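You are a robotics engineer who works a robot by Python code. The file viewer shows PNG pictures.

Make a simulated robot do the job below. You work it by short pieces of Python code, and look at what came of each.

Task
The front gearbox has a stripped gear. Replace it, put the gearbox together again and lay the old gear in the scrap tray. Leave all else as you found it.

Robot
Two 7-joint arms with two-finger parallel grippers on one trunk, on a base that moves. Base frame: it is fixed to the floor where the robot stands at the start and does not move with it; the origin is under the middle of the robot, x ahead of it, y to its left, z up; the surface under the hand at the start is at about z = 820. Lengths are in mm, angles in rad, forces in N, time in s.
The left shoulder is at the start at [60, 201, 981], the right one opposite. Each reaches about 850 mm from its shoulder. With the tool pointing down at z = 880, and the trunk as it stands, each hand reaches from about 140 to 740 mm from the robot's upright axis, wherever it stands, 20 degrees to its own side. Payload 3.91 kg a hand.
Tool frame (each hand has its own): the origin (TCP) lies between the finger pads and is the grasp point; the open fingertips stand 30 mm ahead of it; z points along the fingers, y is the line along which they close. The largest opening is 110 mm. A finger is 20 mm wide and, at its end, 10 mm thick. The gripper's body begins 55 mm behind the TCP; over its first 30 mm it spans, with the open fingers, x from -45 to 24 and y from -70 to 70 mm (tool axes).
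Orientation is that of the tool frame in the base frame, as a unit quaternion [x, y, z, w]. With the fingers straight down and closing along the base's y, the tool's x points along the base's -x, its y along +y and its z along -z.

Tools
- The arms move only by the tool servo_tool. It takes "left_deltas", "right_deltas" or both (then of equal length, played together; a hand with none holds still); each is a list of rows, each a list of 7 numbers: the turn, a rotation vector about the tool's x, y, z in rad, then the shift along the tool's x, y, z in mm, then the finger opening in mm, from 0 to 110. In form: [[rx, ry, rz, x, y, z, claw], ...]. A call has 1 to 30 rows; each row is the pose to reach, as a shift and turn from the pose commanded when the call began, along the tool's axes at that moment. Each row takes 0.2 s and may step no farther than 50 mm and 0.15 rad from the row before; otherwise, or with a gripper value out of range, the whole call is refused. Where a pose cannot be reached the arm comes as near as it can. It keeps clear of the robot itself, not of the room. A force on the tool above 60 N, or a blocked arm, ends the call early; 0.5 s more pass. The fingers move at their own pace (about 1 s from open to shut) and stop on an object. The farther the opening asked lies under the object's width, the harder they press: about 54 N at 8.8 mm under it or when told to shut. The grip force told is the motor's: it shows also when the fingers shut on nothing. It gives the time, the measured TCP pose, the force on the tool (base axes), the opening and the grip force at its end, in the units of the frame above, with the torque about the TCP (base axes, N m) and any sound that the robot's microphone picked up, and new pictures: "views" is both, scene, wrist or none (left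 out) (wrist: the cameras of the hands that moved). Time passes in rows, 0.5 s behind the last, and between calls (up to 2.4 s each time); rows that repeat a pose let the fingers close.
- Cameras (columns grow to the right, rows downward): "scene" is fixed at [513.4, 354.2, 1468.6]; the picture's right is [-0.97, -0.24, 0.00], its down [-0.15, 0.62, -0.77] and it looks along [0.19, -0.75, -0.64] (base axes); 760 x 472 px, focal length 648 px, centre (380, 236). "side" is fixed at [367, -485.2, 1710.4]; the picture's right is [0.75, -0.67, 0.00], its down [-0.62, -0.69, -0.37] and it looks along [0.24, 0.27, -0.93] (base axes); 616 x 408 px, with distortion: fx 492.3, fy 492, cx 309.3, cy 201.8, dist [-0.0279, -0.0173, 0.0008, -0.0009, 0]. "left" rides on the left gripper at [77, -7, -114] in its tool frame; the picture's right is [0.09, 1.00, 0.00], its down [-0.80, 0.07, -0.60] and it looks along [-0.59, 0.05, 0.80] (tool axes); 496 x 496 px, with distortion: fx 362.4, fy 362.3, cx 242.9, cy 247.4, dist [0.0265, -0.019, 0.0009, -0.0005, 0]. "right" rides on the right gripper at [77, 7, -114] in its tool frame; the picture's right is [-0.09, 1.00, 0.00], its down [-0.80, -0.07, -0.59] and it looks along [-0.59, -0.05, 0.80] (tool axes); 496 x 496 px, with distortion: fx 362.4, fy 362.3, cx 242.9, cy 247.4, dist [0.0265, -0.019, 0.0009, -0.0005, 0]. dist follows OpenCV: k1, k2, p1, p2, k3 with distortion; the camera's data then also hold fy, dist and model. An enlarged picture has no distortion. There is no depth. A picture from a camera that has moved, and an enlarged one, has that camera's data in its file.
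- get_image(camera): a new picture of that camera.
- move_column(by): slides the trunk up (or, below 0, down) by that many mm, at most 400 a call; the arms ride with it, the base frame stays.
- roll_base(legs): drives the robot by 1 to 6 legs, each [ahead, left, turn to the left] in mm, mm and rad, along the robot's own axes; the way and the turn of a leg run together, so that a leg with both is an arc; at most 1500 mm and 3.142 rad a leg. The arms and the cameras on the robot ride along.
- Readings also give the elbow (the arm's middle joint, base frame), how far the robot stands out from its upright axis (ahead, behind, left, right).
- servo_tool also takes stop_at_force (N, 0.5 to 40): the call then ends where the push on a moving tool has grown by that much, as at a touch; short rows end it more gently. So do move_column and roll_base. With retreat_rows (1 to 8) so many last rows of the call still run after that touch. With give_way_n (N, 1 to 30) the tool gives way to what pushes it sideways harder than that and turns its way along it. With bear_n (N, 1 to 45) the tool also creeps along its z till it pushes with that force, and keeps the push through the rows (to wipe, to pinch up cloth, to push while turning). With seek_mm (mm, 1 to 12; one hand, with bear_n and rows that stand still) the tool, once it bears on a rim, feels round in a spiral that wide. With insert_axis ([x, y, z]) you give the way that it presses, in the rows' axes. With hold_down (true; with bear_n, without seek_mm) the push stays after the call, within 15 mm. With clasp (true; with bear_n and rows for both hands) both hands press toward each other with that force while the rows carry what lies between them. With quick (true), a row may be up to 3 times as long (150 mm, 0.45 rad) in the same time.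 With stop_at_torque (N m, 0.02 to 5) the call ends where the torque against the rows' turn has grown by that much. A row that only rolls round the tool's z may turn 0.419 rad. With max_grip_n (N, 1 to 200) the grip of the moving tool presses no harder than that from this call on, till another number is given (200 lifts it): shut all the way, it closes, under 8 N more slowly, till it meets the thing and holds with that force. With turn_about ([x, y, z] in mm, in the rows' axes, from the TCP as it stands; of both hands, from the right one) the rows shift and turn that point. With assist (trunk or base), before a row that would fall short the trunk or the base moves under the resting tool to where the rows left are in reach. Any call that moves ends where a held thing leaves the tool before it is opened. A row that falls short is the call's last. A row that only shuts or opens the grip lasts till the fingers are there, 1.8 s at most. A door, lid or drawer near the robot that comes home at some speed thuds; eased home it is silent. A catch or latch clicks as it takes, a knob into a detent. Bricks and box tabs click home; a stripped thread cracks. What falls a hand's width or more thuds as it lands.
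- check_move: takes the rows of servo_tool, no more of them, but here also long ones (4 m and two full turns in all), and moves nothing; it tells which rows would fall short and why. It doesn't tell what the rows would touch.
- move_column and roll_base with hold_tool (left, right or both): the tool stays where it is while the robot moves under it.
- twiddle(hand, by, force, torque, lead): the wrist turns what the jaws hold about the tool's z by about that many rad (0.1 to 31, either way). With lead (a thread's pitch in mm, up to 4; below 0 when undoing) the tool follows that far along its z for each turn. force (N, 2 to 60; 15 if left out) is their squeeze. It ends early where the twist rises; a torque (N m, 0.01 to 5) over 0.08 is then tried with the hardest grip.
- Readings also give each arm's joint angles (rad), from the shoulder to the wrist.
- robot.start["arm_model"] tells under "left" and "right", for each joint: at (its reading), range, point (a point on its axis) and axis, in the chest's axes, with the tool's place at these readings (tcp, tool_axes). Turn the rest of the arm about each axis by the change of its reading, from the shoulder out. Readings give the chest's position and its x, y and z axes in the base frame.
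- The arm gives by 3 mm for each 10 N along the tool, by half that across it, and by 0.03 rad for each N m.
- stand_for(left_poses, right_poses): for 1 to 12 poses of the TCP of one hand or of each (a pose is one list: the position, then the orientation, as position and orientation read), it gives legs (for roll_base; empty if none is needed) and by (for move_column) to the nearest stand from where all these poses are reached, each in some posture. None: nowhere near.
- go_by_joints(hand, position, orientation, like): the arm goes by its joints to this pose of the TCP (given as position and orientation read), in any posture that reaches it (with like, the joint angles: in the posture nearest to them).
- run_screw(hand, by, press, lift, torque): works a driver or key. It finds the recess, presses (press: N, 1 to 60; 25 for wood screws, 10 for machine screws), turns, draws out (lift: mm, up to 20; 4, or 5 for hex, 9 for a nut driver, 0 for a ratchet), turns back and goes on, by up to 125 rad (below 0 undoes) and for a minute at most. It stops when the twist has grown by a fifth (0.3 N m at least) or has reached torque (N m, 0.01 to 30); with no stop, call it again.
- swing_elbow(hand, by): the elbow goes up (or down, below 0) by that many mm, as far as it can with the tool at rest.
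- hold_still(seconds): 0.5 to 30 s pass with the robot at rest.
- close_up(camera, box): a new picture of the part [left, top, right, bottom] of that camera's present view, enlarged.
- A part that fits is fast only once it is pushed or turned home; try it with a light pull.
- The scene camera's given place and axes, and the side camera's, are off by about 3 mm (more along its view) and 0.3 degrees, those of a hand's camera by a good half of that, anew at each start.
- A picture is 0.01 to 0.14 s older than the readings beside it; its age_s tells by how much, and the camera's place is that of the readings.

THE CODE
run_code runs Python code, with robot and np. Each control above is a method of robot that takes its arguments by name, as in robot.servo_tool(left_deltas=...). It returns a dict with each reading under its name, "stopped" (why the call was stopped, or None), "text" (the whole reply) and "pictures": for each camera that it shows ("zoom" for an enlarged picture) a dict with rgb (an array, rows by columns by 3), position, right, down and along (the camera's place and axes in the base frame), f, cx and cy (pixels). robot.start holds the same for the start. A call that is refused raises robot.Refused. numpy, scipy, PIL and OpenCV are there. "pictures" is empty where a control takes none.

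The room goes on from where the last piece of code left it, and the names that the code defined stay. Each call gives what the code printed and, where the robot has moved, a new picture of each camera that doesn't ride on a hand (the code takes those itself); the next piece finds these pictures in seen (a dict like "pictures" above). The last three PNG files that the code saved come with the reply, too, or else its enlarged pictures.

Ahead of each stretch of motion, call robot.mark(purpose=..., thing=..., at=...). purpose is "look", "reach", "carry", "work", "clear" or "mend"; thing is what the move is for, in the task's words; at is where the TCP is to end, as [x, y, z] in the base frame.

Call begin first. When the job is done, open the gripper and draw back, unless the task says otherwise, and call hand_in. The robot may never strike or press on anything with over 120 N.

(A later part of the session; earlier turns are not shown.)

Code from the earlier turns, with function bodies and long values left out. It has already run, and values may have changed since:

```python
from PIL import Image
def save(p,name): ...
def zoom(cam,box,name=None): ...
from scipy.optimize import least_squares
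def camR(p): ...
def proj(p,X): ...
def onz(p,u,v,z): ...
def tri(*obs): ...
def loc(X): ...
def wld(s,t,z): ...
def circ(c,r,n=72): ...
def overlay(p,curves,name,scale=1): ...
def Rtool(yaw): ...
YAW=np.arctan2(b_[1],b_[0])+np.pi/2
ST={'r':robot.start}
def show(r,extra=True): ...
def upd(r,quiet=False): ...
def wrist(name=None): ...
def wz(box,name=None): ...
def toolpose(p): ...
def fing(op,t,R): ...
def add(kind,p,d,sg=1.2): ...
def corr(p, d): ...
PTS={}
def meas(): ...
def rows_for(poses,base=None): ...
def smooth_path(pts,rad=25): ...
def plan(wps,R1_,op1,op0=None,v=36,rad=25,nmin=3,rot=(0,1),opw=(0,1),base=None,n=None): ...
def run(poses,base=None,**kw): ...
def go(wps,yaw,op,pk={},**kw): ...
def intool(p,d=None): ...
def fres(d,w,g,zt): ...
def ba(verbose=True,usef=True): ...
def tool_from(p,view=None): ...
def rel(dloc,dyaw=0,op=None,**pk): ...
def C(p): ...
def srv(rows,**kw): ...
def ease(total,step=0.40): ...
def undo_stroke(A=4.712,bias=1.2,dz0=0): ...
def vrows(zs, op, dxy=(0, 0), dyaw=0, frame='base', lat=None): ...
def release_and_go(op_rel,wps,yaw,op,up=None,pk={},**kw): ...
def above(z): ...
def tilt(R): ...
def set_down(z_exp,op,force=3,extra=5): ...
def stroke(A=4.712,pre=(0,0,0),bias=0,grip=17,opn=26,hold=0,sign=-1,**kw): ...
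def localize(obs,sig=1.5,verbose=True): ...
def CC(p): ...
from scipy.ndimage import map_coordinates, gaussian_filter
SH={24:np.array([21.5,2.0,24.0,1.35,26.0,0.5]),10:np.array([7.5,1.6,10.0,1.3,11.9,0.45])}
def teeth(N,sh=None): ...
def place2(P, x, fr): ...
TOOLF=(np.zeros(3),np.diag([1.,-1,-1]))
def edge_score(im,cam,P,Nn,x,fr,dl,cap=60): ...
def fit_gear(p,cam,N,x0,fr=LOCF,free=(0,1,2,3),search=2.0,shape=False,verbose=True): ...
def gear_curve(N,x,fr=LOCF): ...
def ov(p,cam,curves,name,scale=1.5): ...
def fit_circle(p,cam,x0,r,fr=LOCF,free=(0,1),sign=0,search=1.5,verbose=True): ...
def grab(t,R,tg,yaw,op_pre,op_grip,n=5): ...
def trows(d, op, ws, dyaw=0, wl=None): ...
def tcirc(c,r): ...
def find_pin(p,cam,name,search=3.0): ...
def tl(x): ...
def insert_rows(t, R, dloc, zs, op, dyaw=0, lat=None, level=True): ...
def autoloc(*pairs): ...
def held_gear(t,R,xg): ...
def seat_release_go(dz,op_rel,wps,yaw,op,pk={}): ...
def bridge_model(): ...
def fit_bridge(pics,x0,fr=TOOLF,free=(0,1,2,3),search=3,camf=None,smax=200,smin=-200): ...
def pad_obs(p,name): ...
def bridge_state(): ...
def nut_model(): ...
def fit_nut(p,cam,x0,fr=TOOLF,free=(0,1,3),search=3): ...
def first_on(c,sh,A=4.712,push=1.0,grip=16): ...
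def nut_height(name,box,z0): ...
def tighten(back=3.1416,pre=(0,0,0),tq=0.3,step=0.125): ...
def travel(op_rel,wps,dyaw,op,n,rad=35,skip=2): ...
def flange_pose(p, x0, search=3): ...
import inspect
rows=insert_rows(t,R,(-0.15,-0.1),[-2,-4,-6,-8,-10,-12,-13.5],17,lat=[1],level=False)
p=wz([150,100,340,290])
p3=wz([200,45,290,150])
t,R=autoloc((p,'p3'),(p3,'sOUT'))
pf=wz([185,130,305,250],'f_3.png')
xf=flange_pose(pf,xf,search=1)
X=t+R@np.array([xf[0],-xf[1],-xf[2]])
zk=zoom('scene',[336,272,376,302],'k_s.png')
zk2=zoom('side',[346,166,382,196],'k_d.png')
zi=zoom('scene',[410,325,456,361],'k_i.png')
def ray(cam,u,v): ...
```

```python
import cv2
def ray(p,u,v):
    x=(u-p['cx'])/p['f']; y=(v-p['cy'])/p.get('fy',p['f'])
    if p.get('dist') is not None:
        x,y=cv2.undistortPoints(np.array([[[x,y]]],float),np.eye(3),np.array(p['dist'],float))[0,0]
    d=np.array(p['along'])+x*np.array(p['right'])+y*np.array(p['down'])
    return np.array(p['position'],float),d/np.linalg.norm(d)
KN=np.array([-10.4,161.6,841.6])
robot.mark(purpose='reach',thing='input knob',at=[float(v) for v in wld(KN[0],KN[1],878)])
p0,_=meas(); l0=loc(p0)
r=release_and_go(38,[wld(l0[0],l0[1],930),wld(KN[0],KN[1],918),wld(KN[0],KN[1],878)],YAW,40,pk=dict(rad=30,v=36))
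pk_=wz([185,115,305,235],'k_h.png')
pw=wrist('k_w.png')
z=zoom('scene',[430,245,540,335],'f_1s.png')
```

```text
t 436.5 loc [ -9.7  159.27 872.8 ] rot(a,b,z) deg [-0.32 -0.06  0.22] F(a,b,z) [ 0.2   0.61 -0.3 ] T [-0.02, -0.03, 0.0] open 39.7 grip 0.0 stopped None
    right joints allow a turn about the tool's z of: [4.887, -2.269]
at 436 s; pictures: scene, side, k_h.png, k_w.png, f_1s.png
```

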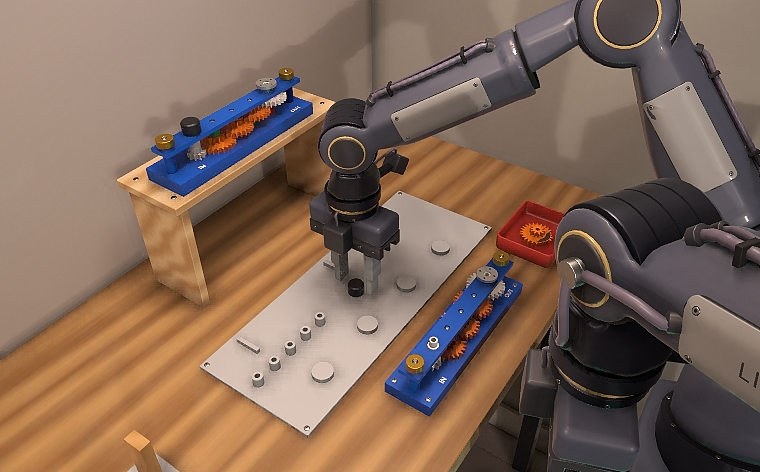

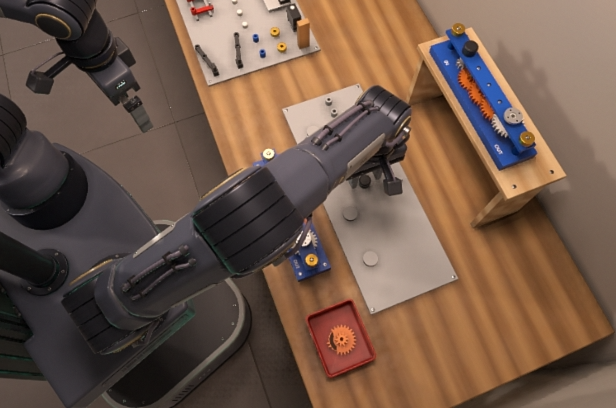

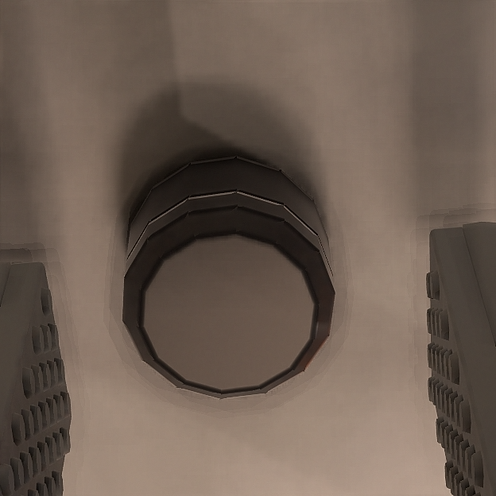

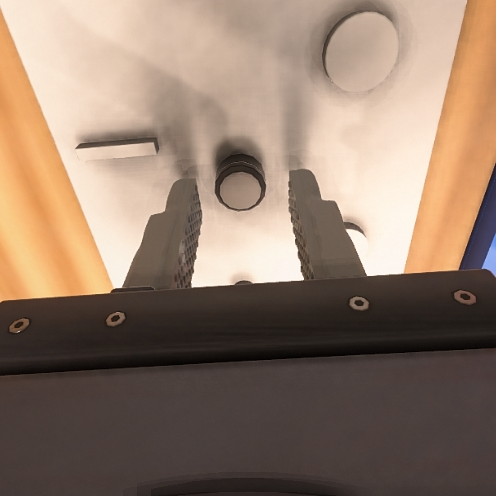

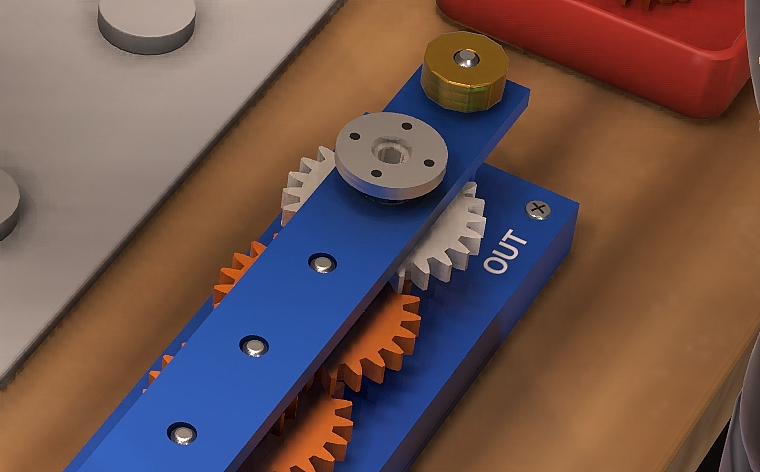

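```python
t,R=tool_from(pk_); print(loc(t),tilt(R))
zt=841.6-loc(t)[2]
for r_ in (9.5,9.9,10.2):
    fit_circle(pk_,intool(pk_),[-0.5,2,zt],[r_],fr=TOOLF,search=2)
# vertices by hand
V=[(123,319),(140,357),(176,386),(221,397),(267,392),(305,368),(329,334),(334,293)]
for z_ in (zt-1.5,zt-2.5):
    P=np.array([onz(intool(pk_),u,v,-z_) for u,v in V]); P[:,1]*=-1
    s=least_squares(lambda x:np.hypot(P[:,0]-x[0],P[:,1]-x[1])-x[2],[0,0,12]); print(z_,s.x,s.fun.round(2), np.degrees(np.arctan2(P[:,1]-s.x[1],P[:,0]-s.x[0])).round(1))
```

```text
[-10.78 160.3  873.64] [-0.43 -0.16  0.35]
circle [9.5] [  0.49   1.65 -32.04] score 39.0
circle [9.9] [ -0.21   1.84 -32.04] score 27.5
circle [10.2] [  0.65   2.69 -32.04] score 28.0
-33.53749514247738 [ 0.77  1.65 11.83] [-0.04  0.05  0.03 -0.1   0.07 -0.05  0.04 -0.01] [  92.8  117.8  144.6  170.8 -163.  -137.  -112.2  -87.3]
-34.53749514247738 [ 0.26  1.7  11.9 ] [-0.04  0.05  0.03 -0.1   0.07 -0.05  0.04 -0.01] [  92.8  117.8  144.6  170.8 -163.  -137.  -112.2  -87.3]
at 436 s; pictures: none, as the robot has not moved
```

```python
robot.mark(purpose='reach',thing='input knob',at=[float(v) for v in wld(KN[0],KN[1],861.6)])
rows=trows([0.4,1.45,-11.8],34,[.25,.65,.93,1]); rows.append(rows[-1][:6]+[14])
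r=srv(rows)
pk_=wz([185,130,305,250],'k_h.png')
t,R=tool_from(pk_); print(loc(t),tilt(R))
zt=841.6-loc(t)[2]
xk=fit_circle(pk_,intool(pk_),[0,0,zt],[9.5],fr=TOOLF,search=2)
z=zoom('scene',[326,255,386,305],'k_s.png')
```

```text
t 438.2 loc [ -9.64 161.11 861.7 ] rot(a,b,z) deg [-0.48 -0.09  0.22] F(a,b,z) [ 0.03 -0.95 -0.9 ] T [0.0, 0.02, 0.02] open 22.7 grip 49.1 stopped None
    right joints allow a turn about the tool's z of: [5.061, -2.269]
[ -8.34 162.46 862.57] [-0.55 -0.13  0.38]
circle [9.5] [ -0.82  -0.   -20.97] score 41.7
at 438 s; pictures: scene, side, k_h.png, k_s.png
```

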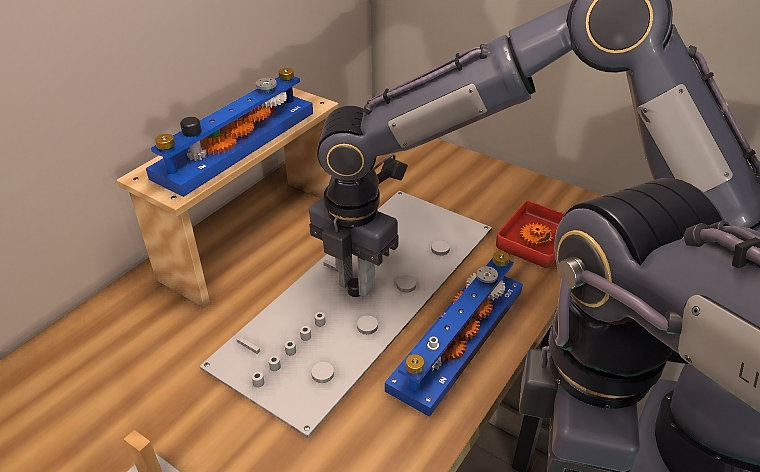

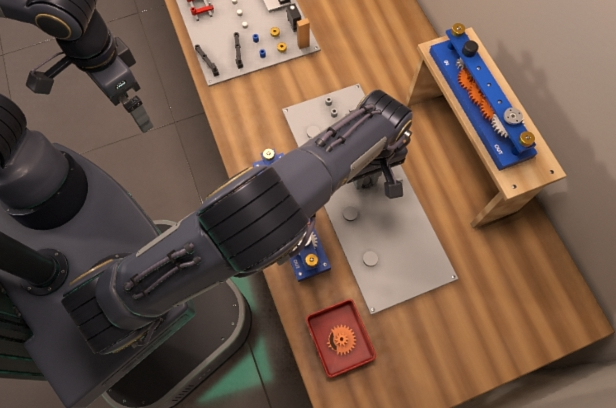

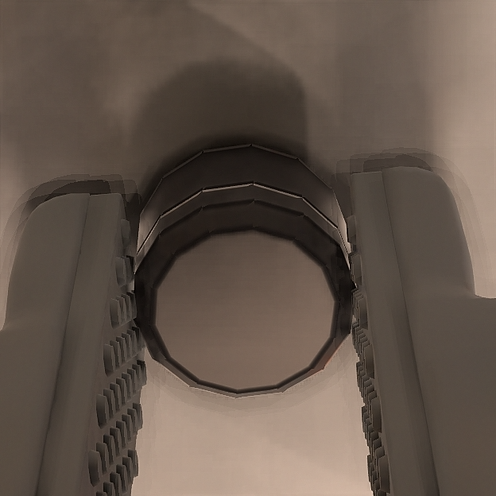

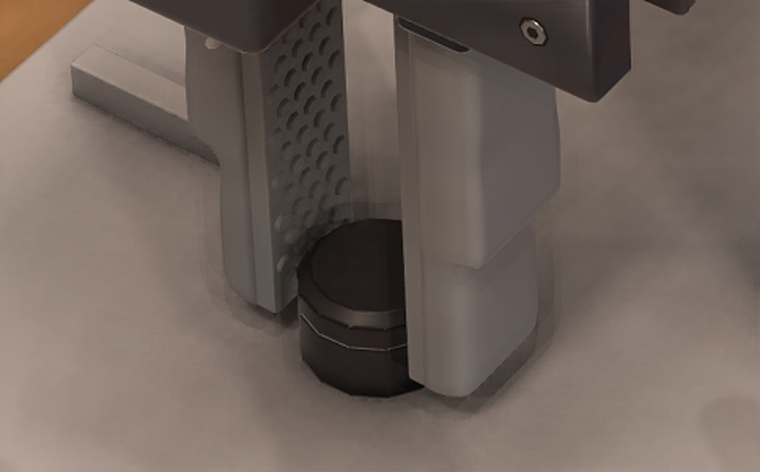

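```python
robot.mark(purpose='carry',thing='input knob',at=[float(v) for v in wld(-68.0,2.8,907.7)])
p0,_=meas(); l0=loc(p0)
r=go([wld(l0[0],l0[1],925),wld(-68.0,2.8,945),wld(-68.0,2.8,924)],YAW,14,pk=dict(rad=30,v=36))
pw=wrist('k_w.png')
pk_=wz([185,130,305,250],'k_h.png')
z=zoom('scene',[400,305,470,365],'k_s.png')
```

```text
t 440.6 loc [-70.6    2.45 924.  ] rot(a,b,z) deg [-0.04 -0.25  0.07] F(a,b,z) [0.59 0.43 0.4 ] T [-0.01, -0.05, 0.0] open 22.7 grip 49.7 stopped None
    right joints allow a turn about the tool's z of: [4.712, -2.443]
at 441 s; pictures: scene, side, k_w.png, k_h.png, k_s.png
```

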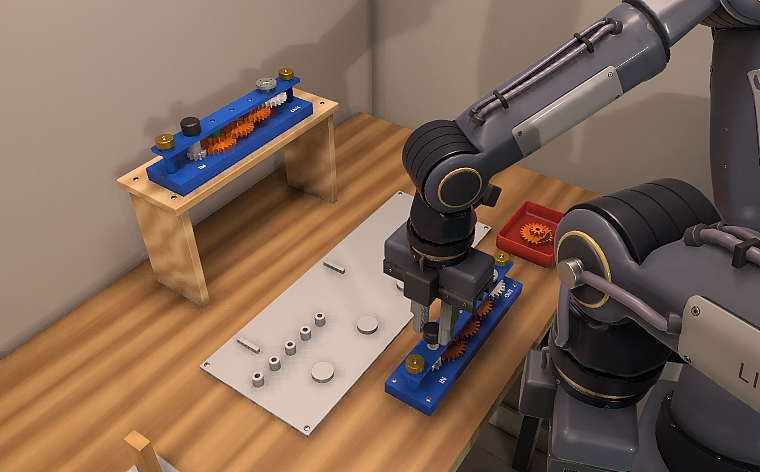

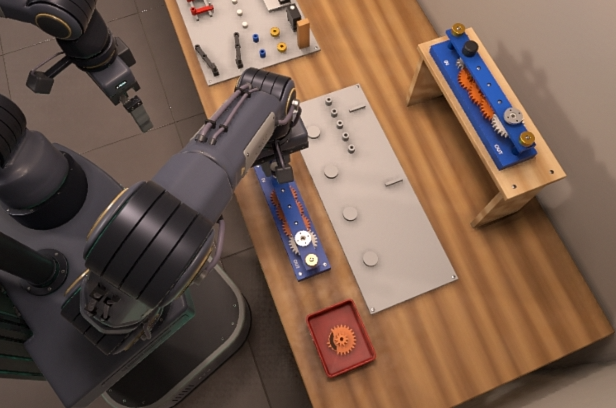

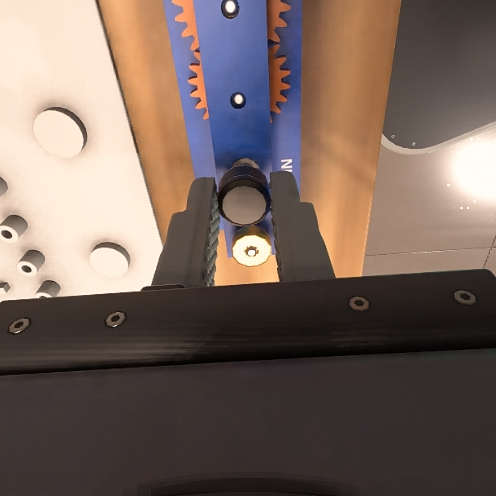

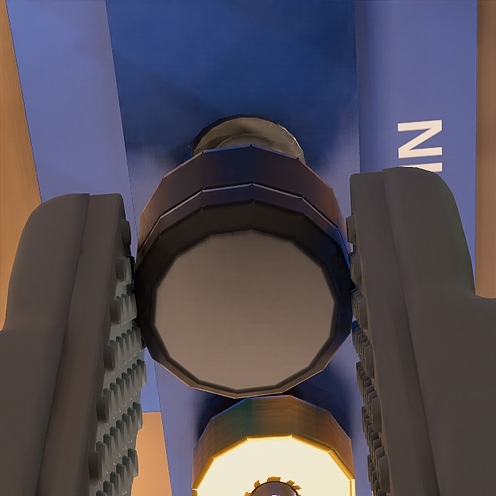

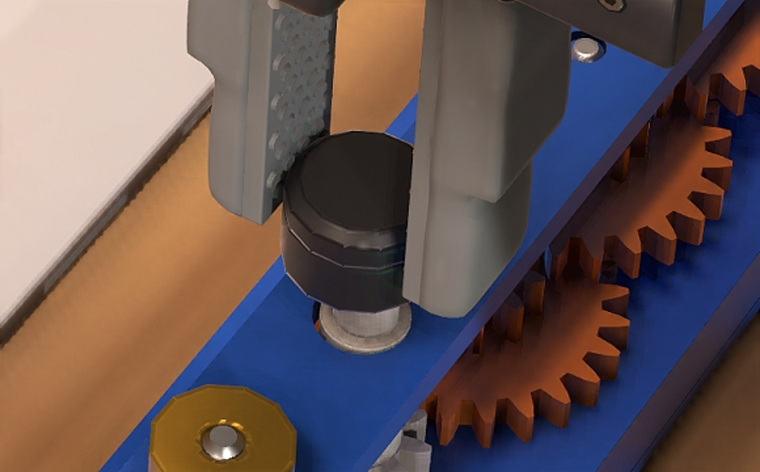

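```python
pa=wz([205,70,275,140]); pb=wz([215,215,285,285]); pc=wz([200,0,260,60])
t,R=autoloc((pa,'p1'),(pb,'sIN'),(pc,'p2'))
pk_=wz([200,150,290,240],'k_h.png')
xk=fit_circle(pk_,intool(pk_),[-0.8,0,-21],[9.5],fr=TOOLF,search=1)
for zt in (21,36.5):
    X=t+R@np.array([xk[0],-xk[1],zt]); print(zt,loc(X))
zk=zoom('scene',[412,315,452,345],'k_s.png')
# hub collar in the hand camera
pcq=wz([225,150,267,192],'k_c.png')
```

```text
TCP [-69.35   3.39 924.47] tilt [-0.01 -0.3   0.28] res [ 0.6 -0.6  0.4  0.4 -0.5  0.3] d [ 0.58  0.2  -0.08]
circle [9.5] [ -0.9    0.05 -21.  ] score 48.4
21 [-70.14   3.42 903.47]
36.5 [-70.05   3.42 887.97]
at 441 s; pictures: k_h.png, k_s.png, k_c.png
```

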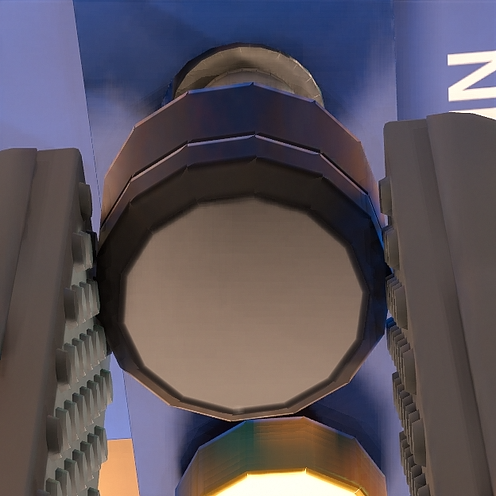

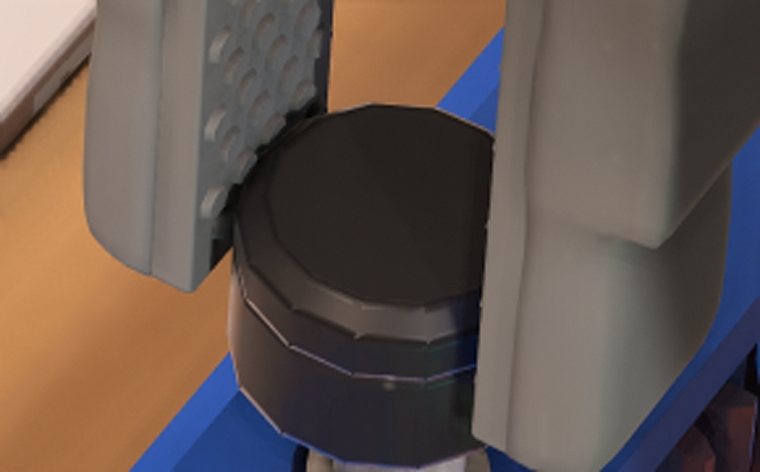

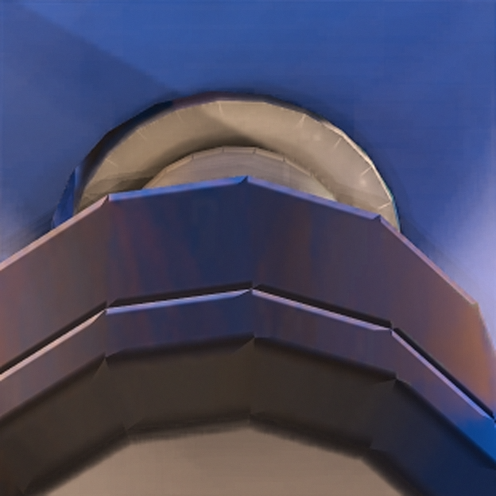

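```python
for zt in (903,903.5,904,904.5):
    a=fit_circle(zk,C(zk),[-70,3.4,zt],[9.5],search=2,verbose=False); b=fit_circle(pk_,CC(pk_),[-70,3.4,zt],[9.5],search=2,verbose=False); print(a.round(2),b.round(2))
# bottom rim from both cameras
Vs=[(240,390),(283,436),(345,462),(415,468)]; Vh=[(107,196),(246,177),(382,215),(476,303)]
def f(x):
    res=[]
    for cam,V in ((C(zk),Vs),(CC(pcq),Vh)):
        for u,v in V:
            X=loc(onz(cam,u,v,x[2])); res.append(np.hypot(X[0]-x[0],X[1]-x[1])-12)
    return res
s=least_squares(f,[-70,3.4,888]); print(s.x,np.round(s.fun,2))
```

```text
[-70.47   3.77 903.  ] [-70.4    3.44 903.  ]
[-70.89   3.55 903.5 ] [-70.1    3.42 903.5 ]
[-71.31   3.33 904.  ] [-69.79   3.39 904.  ]
[-71.72   3.12 904.5 ] [-69.48   3.37 904.5 ]
[-70.54   3.61 886.75] [ 0.07  0.08 -0.07 -0.05 -0.05 -0.03  0.11  0.04]
at 441 s; pictures: none, as the robot has not moved
```

```python
robot.mark(purpose='carry',thing='input knob',at=[float(v) for v in wld(-68.0,2.8,909)])
rows=insert_rows(t,R,(1.3,-0.75),[-1.5,-3.2,-4.2],14,lat=[.6,1],level=False)
r=srv(rows)
def knob_meas():
    global t,R,zk,pk_
    pa=wz([205,55,275,135]); pb=wz([215,215,285,285])
    t,R=autoloc((pa,'p1'),(pb,'sIN'))
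    pk_=wz([200,150,290,240],'k_h.png'); zk=zoom('scene',[412,318,452,348],'k_s.png')
    xk=fit_circle(pk_,intool(pk_),[-0.8,0,-21.4],[9.5],fr=TOOLF,search=1)
    X=loc(t+R@np.array([xk[0],-xk[1],-xk[2]])); print('top',X)
    for dz in (-1,-.5,0,.5,1):
        a=fit_circle(zk,C(zk),X+[0,0,dz],[9.5],search=2,verbose=False); b=fit_circle(pk_,CC(pk_),X+[0,0,dz],[9.5],search=2,verbose=False); print(a.round(2),b.round(2))
knob_meas()
```

```text
t 441.7 loc [-68.04   2.76 918.8 ] rot(a,b,z) deg [-0.04 -0.25  0.07] F(a,b,z) [ 0.75  0.28 -0.1 ] T [0.0, -0.02, 0.02] open 22.7 grip 49.1 stopped None
    right joints allow a turn about the tool's z of: [4.712, -2.967]
TCP [-67.51   2.98 920.22] tilt [ 0.01 -0.27  0.23] res [-0.4  0.2  0.3  0.3] d [-0.38  1.16  0.13]
circle [9.5] [ -1.14   0.06 -21.4 ] score 51.8
top [-68.55   3.05 898.82]
[-68.08   3.71 897.82] [-69.12   3.09 897.82]
[-68.49   3.49 898.32] [-68.84   3.07 898.32]
[-68.91   3.28 898.82] [-68.54   3.05 898.82]
[-69.32   3.07 899.32] [-68.24   3.03 899.32]
[-69.73   2.85 899.82] [-67.93   3.   899.82]
at 442 s; pictures: scene, side, k_h.png, k_s.png
```

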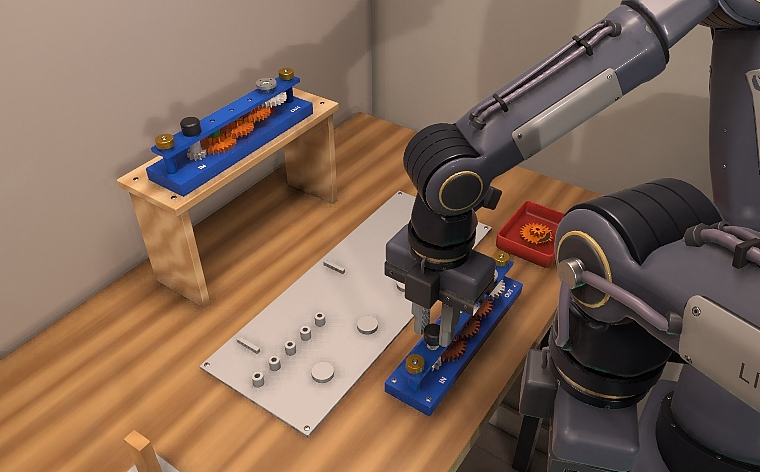

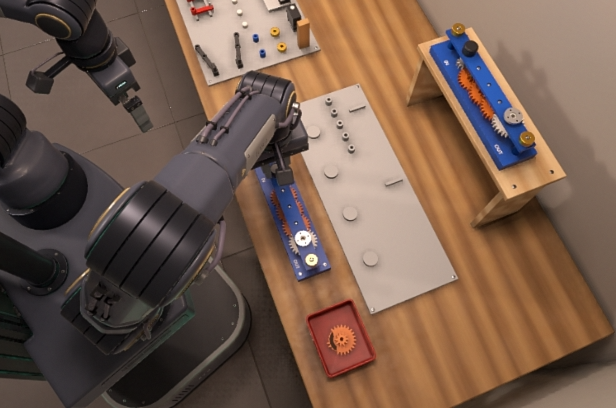

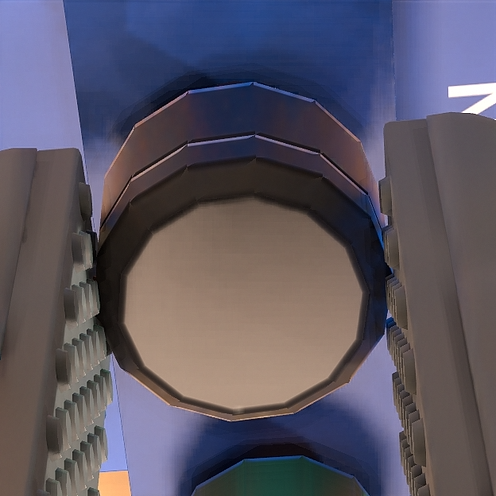

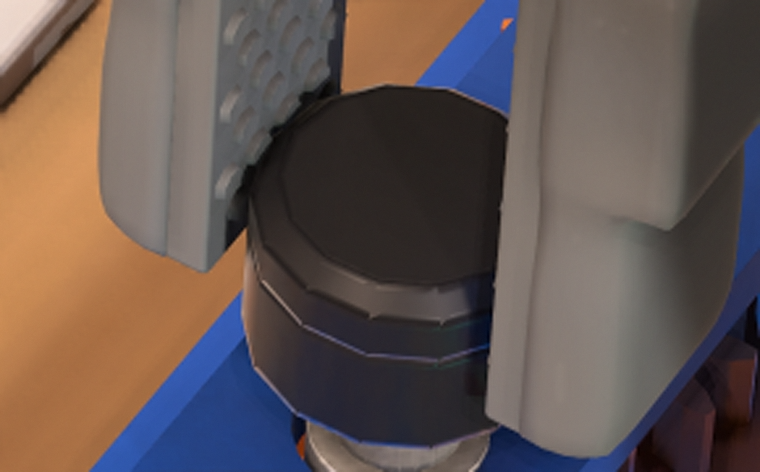

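```python
robot.mark(purpose='work',thing='input knob',at=[float(v) for v in wld(-67.8,2.8,908.5)])
rows=insert_rows(t,R,(-0.1,-0.35),[-1,-2.5,-4.5,-7,-9.5,-12,-14,-15.5],14,lat=[1],level=False)
r=srv(rows,stop_at_force=27)
knob_meas()
```

```text
t 443.6 loc [-68.48   3.35 908.7 ] rot(a,b,z) deg [ 0.03 -0.16  0.07] F(a,b,z) [ 2.12 -0.81 18.7 ] T [-0.01, 0.17, 0.0] open 22.7 grip 50.0 stopped None
    right joints allow a turn about the tool's z of: [4.712, -2.967] | heard: snap
TCP [-67.64   2.75 909.73] tilt [-0.13 -0.35  0.3 ] res [-0.  -0.   0.2  0. ] d [ 0.5  -0.04 -0.04]
circle [9.5] [ -1.14   0.06 -21.4 ] score 50.8
top [-68.65   2.76 888.32]
[-68.15   3.3  887.32] [-69.22   2.79 887.32]
[-70.46   4.83 887.82] [-68.93   2.78 887.82]
[-68.96   2.9  888.32] [-68.64   2.76 888.32]
[-69.36   2.69 888.82] [-68.34   2.73 888.82]
[-69.77   2.48 889.32] [-68.03   2.71 889.32]
at 444 s; pictures: scene, side, k_h.png, k_s.png
```

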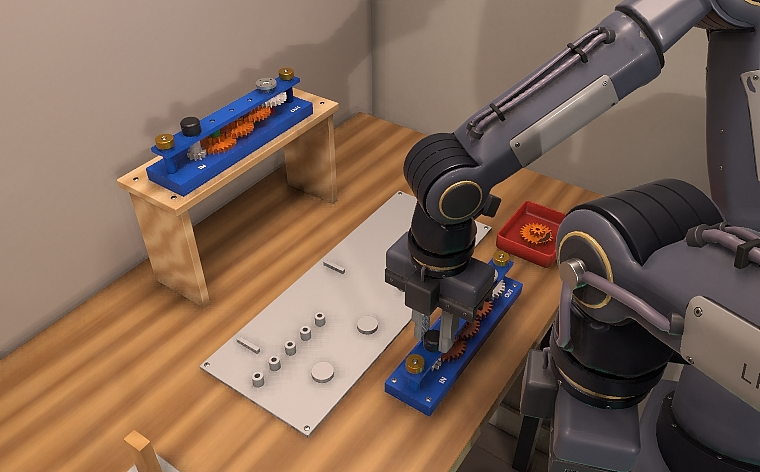

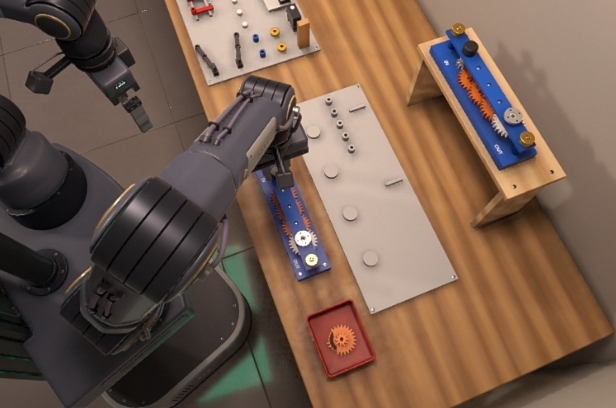

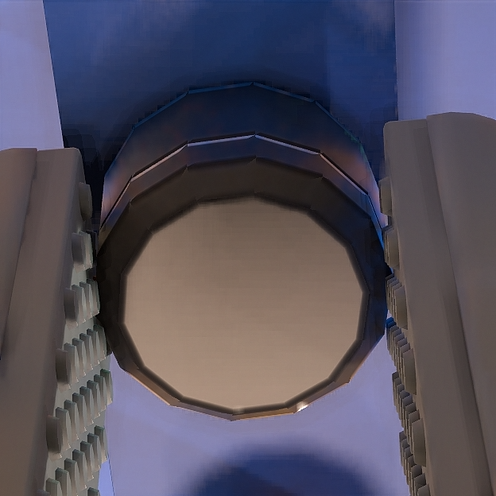

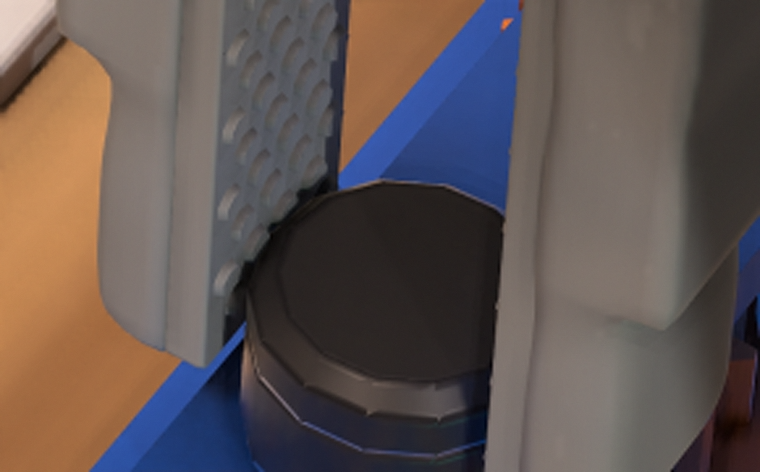

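```python
BX=[440,300,500,370]
b0=zoom('scene',BX,'t_0.png'); o0=zoom('scene',[460,258,520,308]); s0=zoom('side',[262,180,332,270])
robot.mark(purpose='work',thing='input knob (test turn of the gearbox)',at=[float(v) for v in wld(-67.8,2.8,909.7)])
rows=[[0,0,0,0,0,-5.0,14]]+[[0,0,a,0,0,-5.2,14] for a in (0.1,0.24,0.38,0.52,0.66,0.78,0.85)]
r=srv(rows,turn_about=[-1.1,0,0],stop_at_torque=0.3)
b1=zoom('scene',BX,'t_1.png'); o1=zoom('scene',[460,258,520,308]); s1=zoom('side',[262,180,332,270])
def pair(a,b,name):
    Image.fromarray(np.hstack([np.asarray(a['rgb']),np.asarray(b['rgb'])]).astype(np.uint8)).save(name)
pair(b0,b1,'t_a.png'); pair(o0,o1,'t_b.png'); pair(s0,s1,'t_c.png')
```

```text
t 445.8 loc [-68.4    1.14 910.5 ] rot(a,b,z) deg [  0.23   0.13 -48.84] F(a,b,z) [-0.33  1.16  1.  ] T [0.02, 0.0, 0.0] open 22.7 grip 49.8 stopped None
    right joints allow a turn about the tool's z of: [3.84, -3.665]
at 446 s; pictures: scene, side, t_a.png, t_b.png, t_c.png
```

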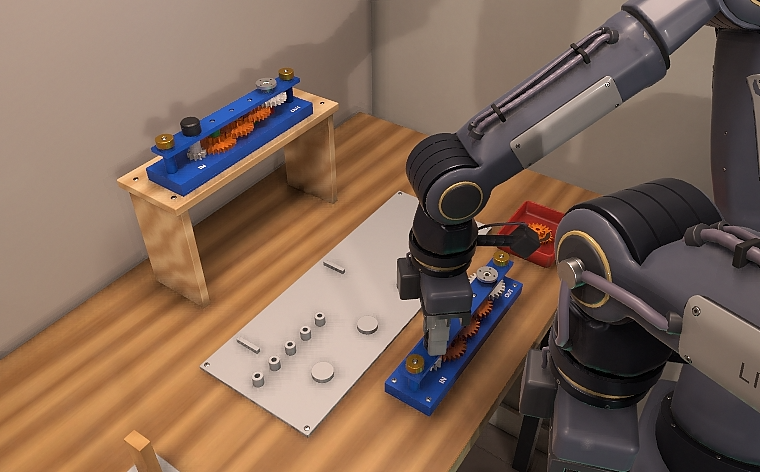

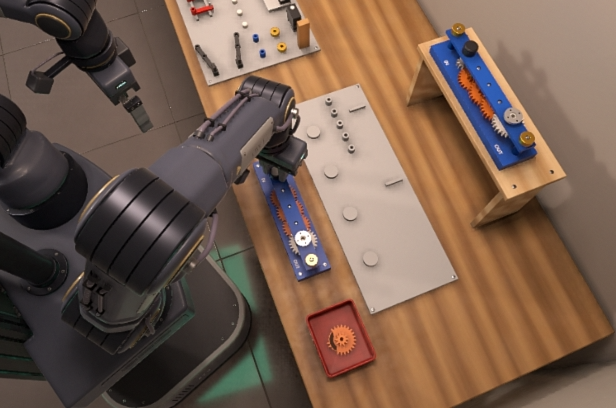

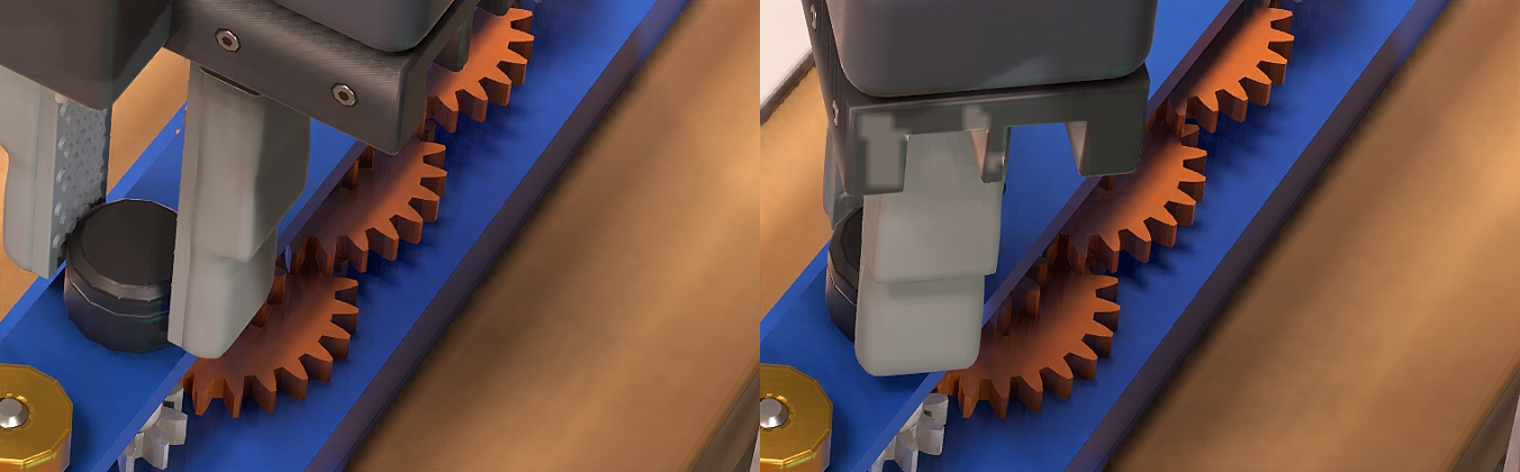

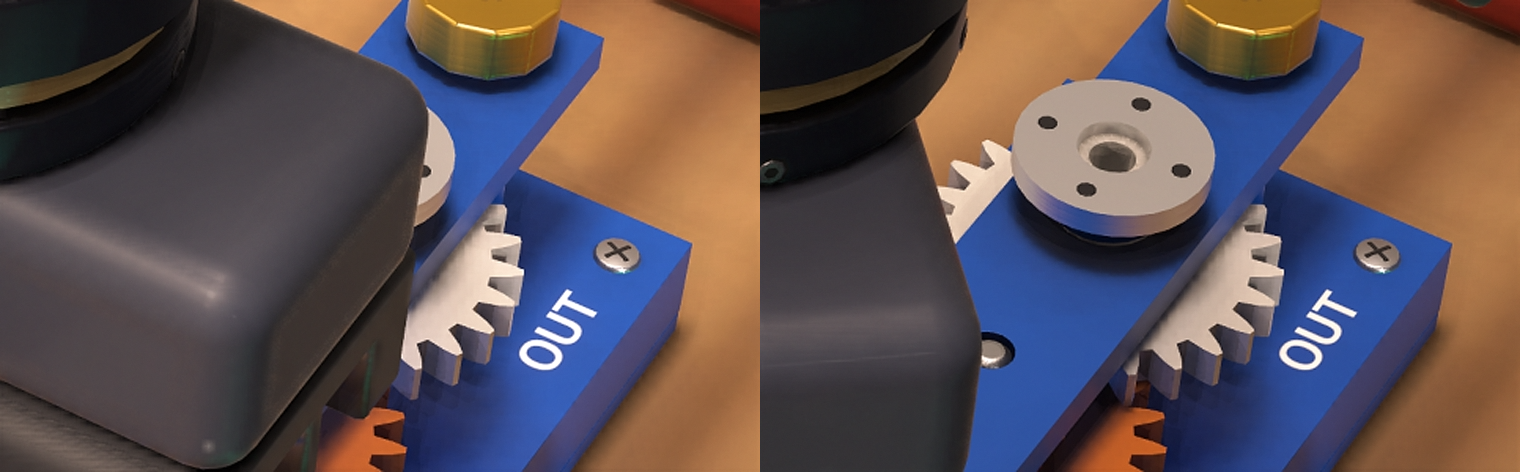

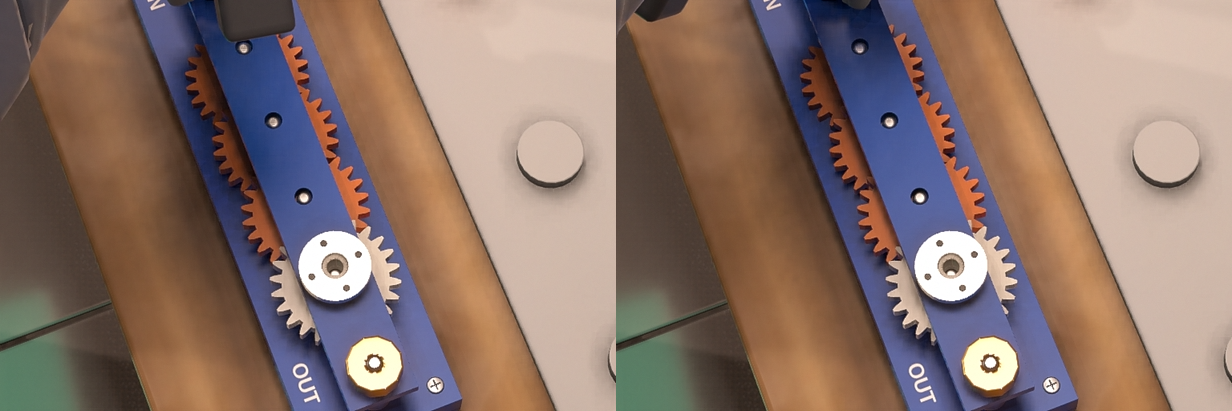

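```python
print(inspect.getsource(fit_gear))
def polar(p,s,z,rs,th):
    cam=C(p); im=gaussian_filter(np.asarray(p['rgb']).astype(float),(.7,.7,0))
    P=np.array([wld(s+r*np.cos(a),2.79+r*np.sin(a),z) for r in rs for a in th]); uv=proj(cam,P)
    return np.stack([map_coordinates(im[...,k],[uv[:,1],uv[:,0]],order=1,mode='nearest') for k in range(3)],1).reshape(len(rs),len(th),3)
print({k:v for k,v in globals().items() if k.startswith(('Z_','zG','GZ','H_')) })
```

```text
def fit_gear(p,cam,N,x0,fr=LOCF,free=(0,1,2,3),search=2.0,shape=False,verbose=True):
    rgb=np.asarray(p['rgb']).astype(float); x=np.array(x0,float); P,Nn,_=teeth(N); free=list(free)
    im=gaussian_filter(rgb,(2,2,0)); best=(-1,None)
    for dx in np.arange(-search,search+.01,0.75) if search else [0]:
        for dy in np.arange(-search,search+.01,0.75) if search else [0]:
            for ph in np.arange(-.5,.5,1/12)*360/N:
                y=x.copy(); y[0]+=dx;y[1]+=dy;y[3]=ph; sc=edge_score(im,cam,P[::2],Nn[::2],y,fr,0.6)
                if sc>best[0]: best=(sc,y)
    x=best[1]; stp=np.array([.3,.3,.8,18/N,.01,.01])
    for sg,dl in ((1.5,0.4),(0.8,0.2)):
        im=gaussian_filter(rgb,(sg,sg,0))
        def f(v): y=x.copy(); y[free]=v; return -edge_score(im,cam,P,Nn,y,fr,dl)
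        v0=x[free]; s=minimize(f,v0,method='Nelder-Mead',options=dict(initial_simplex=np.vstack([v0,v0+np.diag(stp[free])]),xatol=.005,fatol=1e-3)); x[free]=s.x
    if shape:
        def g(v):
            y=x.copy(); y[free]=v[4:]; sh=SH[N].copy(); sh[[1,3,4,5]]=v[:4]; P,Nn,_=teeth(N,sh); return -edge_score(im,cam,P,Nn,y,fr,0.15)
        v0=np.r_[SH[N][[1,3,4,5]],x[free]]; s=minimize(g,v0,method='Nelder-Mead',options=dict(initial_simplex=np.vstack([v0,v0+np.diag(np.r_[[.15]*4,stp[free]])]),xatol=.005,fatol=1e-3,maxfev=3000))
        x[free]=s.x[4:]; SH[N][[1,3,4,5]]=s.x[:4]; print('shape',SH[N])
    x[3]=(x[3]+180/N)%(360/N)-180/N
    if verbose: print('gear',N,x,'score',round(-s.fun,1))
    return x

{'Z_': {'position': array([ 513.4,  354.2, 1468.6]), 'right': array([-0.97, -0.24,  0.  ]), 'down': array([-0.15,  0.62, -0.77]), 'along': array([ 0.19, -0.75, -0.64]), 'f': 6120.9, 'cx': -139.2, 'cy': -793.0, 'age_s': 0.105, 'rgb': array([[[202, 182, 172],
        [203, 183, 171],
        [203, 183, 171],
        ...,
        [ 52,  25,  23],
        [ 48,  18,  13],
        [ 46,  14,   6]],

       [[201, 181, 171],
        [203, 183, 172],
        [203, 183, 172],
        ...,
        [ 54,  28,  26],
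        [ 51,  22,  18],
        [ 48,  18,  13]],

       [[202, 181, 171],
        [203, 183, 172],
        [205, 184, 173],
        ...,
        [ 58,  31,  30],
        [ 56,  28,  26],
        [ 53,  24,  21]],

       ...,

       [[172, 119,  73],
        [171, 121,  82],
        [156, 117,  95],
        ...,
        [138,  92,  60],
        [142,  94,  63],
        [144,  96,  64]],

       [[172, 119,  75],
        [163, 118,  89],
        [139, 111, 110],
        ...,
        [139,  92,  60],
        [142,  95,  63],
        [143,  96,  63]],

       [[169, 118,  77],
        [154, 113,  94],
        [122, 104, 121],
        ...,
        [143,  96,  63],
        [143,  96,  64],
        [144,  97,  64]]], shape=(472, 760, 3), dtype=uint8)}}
at 446 s; pictures: none, as the robot has not moved
```

```python
print({k:v for k,v in SH.items()})
for nm,s_,z_ in (('spare',-34.4,846),('middle',0,852),('upper',34.4,858),('output',68.8,864)):
    out=[]
    for side,(a0,a1) in (('near',(-125,-55)),('far',(55,125))):
        th=np.radians(np.arange(a0,a1,0.25)); rs=np.arange(22.5,25.1,0.5)
        A=polar(s0,s_,z_,rs,th); best=[]
        for d in np.arange(-8,8.01,0.25):
            B=polar(s1,s_,z_,rs,th+np.radians(d)); best.append((np.mean((A-B)**2),d))
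        out.append((side,min(best)[1],round(min(best)[0]),round(max(best)[0])))
    print(nm,out)
```

```text
{24: array([21.5 ,  1.83, 24.  ,  1.33, 26.04,  0.53]), 10: array([ 7.5 ,  1.41, 10.  ,  1.31, 11.93,  0.53])}
spare [('near', np.float64(2.0), 129, 2097), ('far', np.float64(3.0), 474, 4329)]
middle [('near', np.float64(-3.25), 417, 3527), ('far', np.float64(-4.75), 120, 4664)]
upper [('near', np.float64(0.0), 291, 5093), ('far', np.float64(0.0), 14, 4824)]
output [('near', np.float64(0.0), 9, 12949), ('far', np.float64(0.0), 8, 8730)]
at 446 s; pictures: none, as the robot has not moved
```

```python
print(wld(-68,2.8,910),wld(-40,-40,1020),ST['r']['left_position'],robot.start['right_position'])
robot.mark(purpose='work',thing='input knob (test turn of the gearbox)',at=[float(v) for v in wld(-67.8,2.8,909.7)])
r=srv([[0,0,-a,0,0,0,14] for a in (0.1,0.24,0.38,0.52,0.66,0.78,0.85)],turn_about=[-1.1,0,0],stop_at_torque=0.3)
p0,_=meas(); l0=loc(p0)
tg=wld(-50,-30,1020)
robot.mark(purpose='clear',thing='front gearbox',at=[float(v) for v in tg])
r=release_and_go(38,[wld(l0[0],l0[1],965),tg],YAW,70,pk=dict(rad=40,v=36))
f1=zoom('scene',[380,240,540,420],'end_1.png')
f2=zoom('side',[230,135,350,295],'end_2.png')
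f3=zoom('scene',[485,190,585,275],'end_3.png')
```

```text
[ 578.42 -160.85  910.  ] [ 528.54 -172.15 1020.  ] [441.7, 58.3, 1029.7] [373.3, -366.0, 991.1]
t 447.6 loc [-69.82   2.96 909.2 ] rot(a,b,z) deg [-0.22 -0.12  0.22] F(a,b,z) [ 1.4  -1.19  3.5 ] T [-0.06, 0.06, -0.05] open 22.7 grip 49.8 stopped None
    right joints allow a turn about the tool's z of: [4.712, -2.967]
t 449.8 loc [ -49.35  -30.82 1020.9 ] rot(a,b,z) deg [ 0.64  0.11 -0.19] F(a,b,z) [ 0.36  0.46 -0.3 ] T [0.0, -0.02, -0.01] open 70.4 grip 0.1 stopped None
    right joints allow a turn about the tool's z of: [3.665, -2.269]
at 450 s; pictures: scene, side, end_1.png, end_2.png, end_3.png
```

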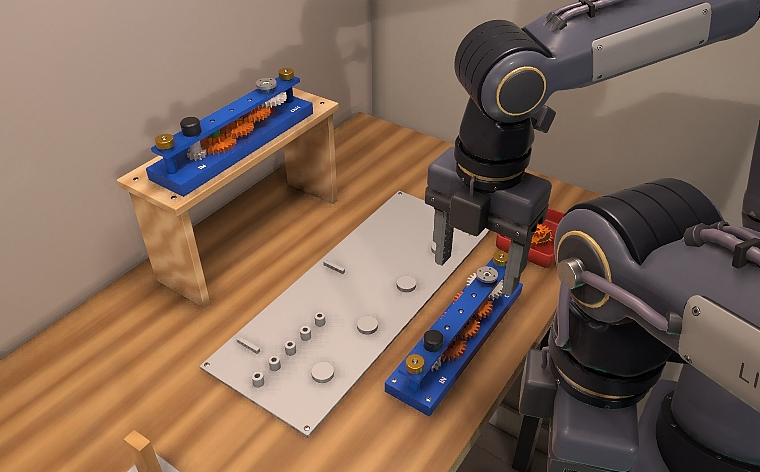

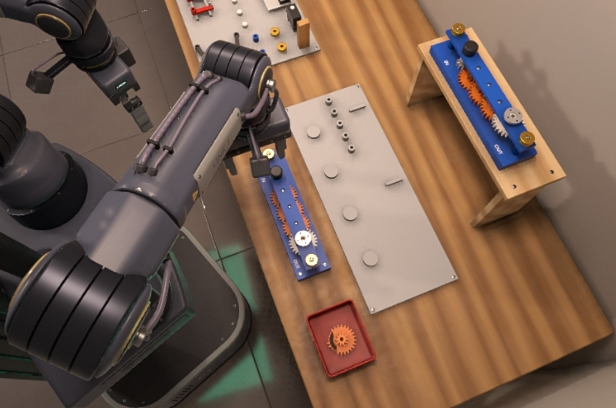

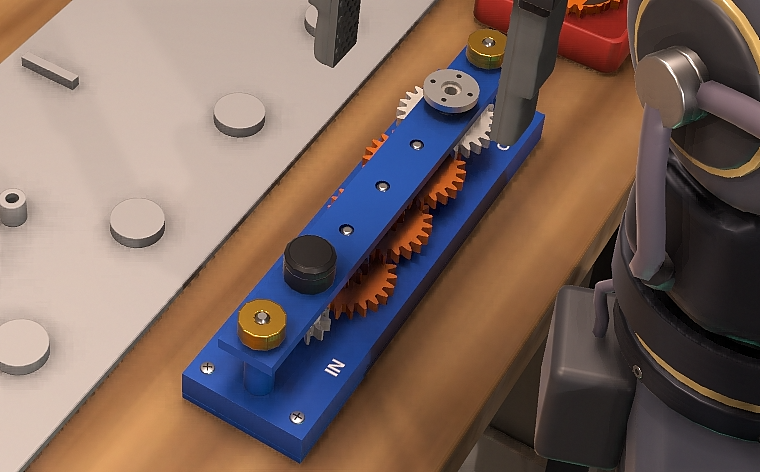

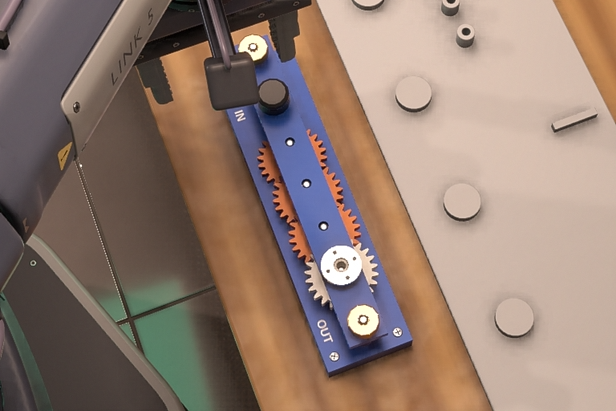

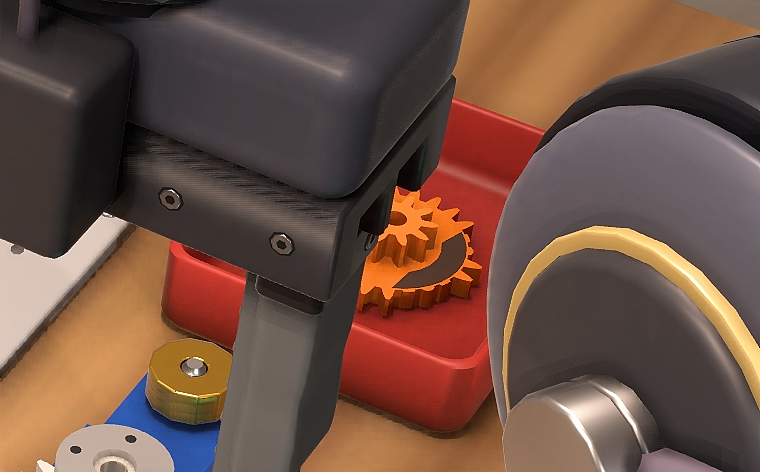

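```python
st=robot.start['pictures']; print(st.keys())
now={c:robot.get_image(camera=c)['pictures'][c] for c in ('scene','side')}
im=np.vstack([np.hstack([np.asarray(st['scene']['rgb']),np.asarray(now['scene']['rgb'])]),
  np.pad(np.hstack([np.asarray(st['side']['rgb']),np.asarray(now['side']['rgb'])]),((0,0),(0,1520-1232),(0,0)))])
Image.fromarray(im.astype(np.uint8)).save('cmp.png')
def boxof(q,f0=648,cx=380,cy=236):
    k=q['f']/f0; h,w=np.asarray(q['rgb']).shape[:2]; l=cx-q['cx']/k; tp=cy-q['cy']/k; return [l,tp,l+w/k,tp+h/k]
rowsI=[]
for nm in ('z1','z4','z5'):
    q=globals()[nm]
    if abs(q['position'][2]-1468.6)<5:
        b=boxof(q); print(nm,np.round(b,1))
        n=zoom('scene',[round(v) for v in b])
        a=np.asarray(q['rgb']); c=np.asarray(n['rgb'])
        if a.shape==c.shape: rowsI.append(np.hstack([a,c]))
    else: print(nm,q['position'])
Image.fromarray(np.vstack(rowsI).astype(np.uint8)).save('cmp2.png')
```

```text
dict_keys(['scene', 'right', 'left', 'side'])
z1 [310.1 240.  599.8 419.9]
z4 [372.5 310.  517.4 399.9]
z5 [412.5 245.  557.4 334.9]
at 450 s; pictures: cmp.png, cmp2.png
```

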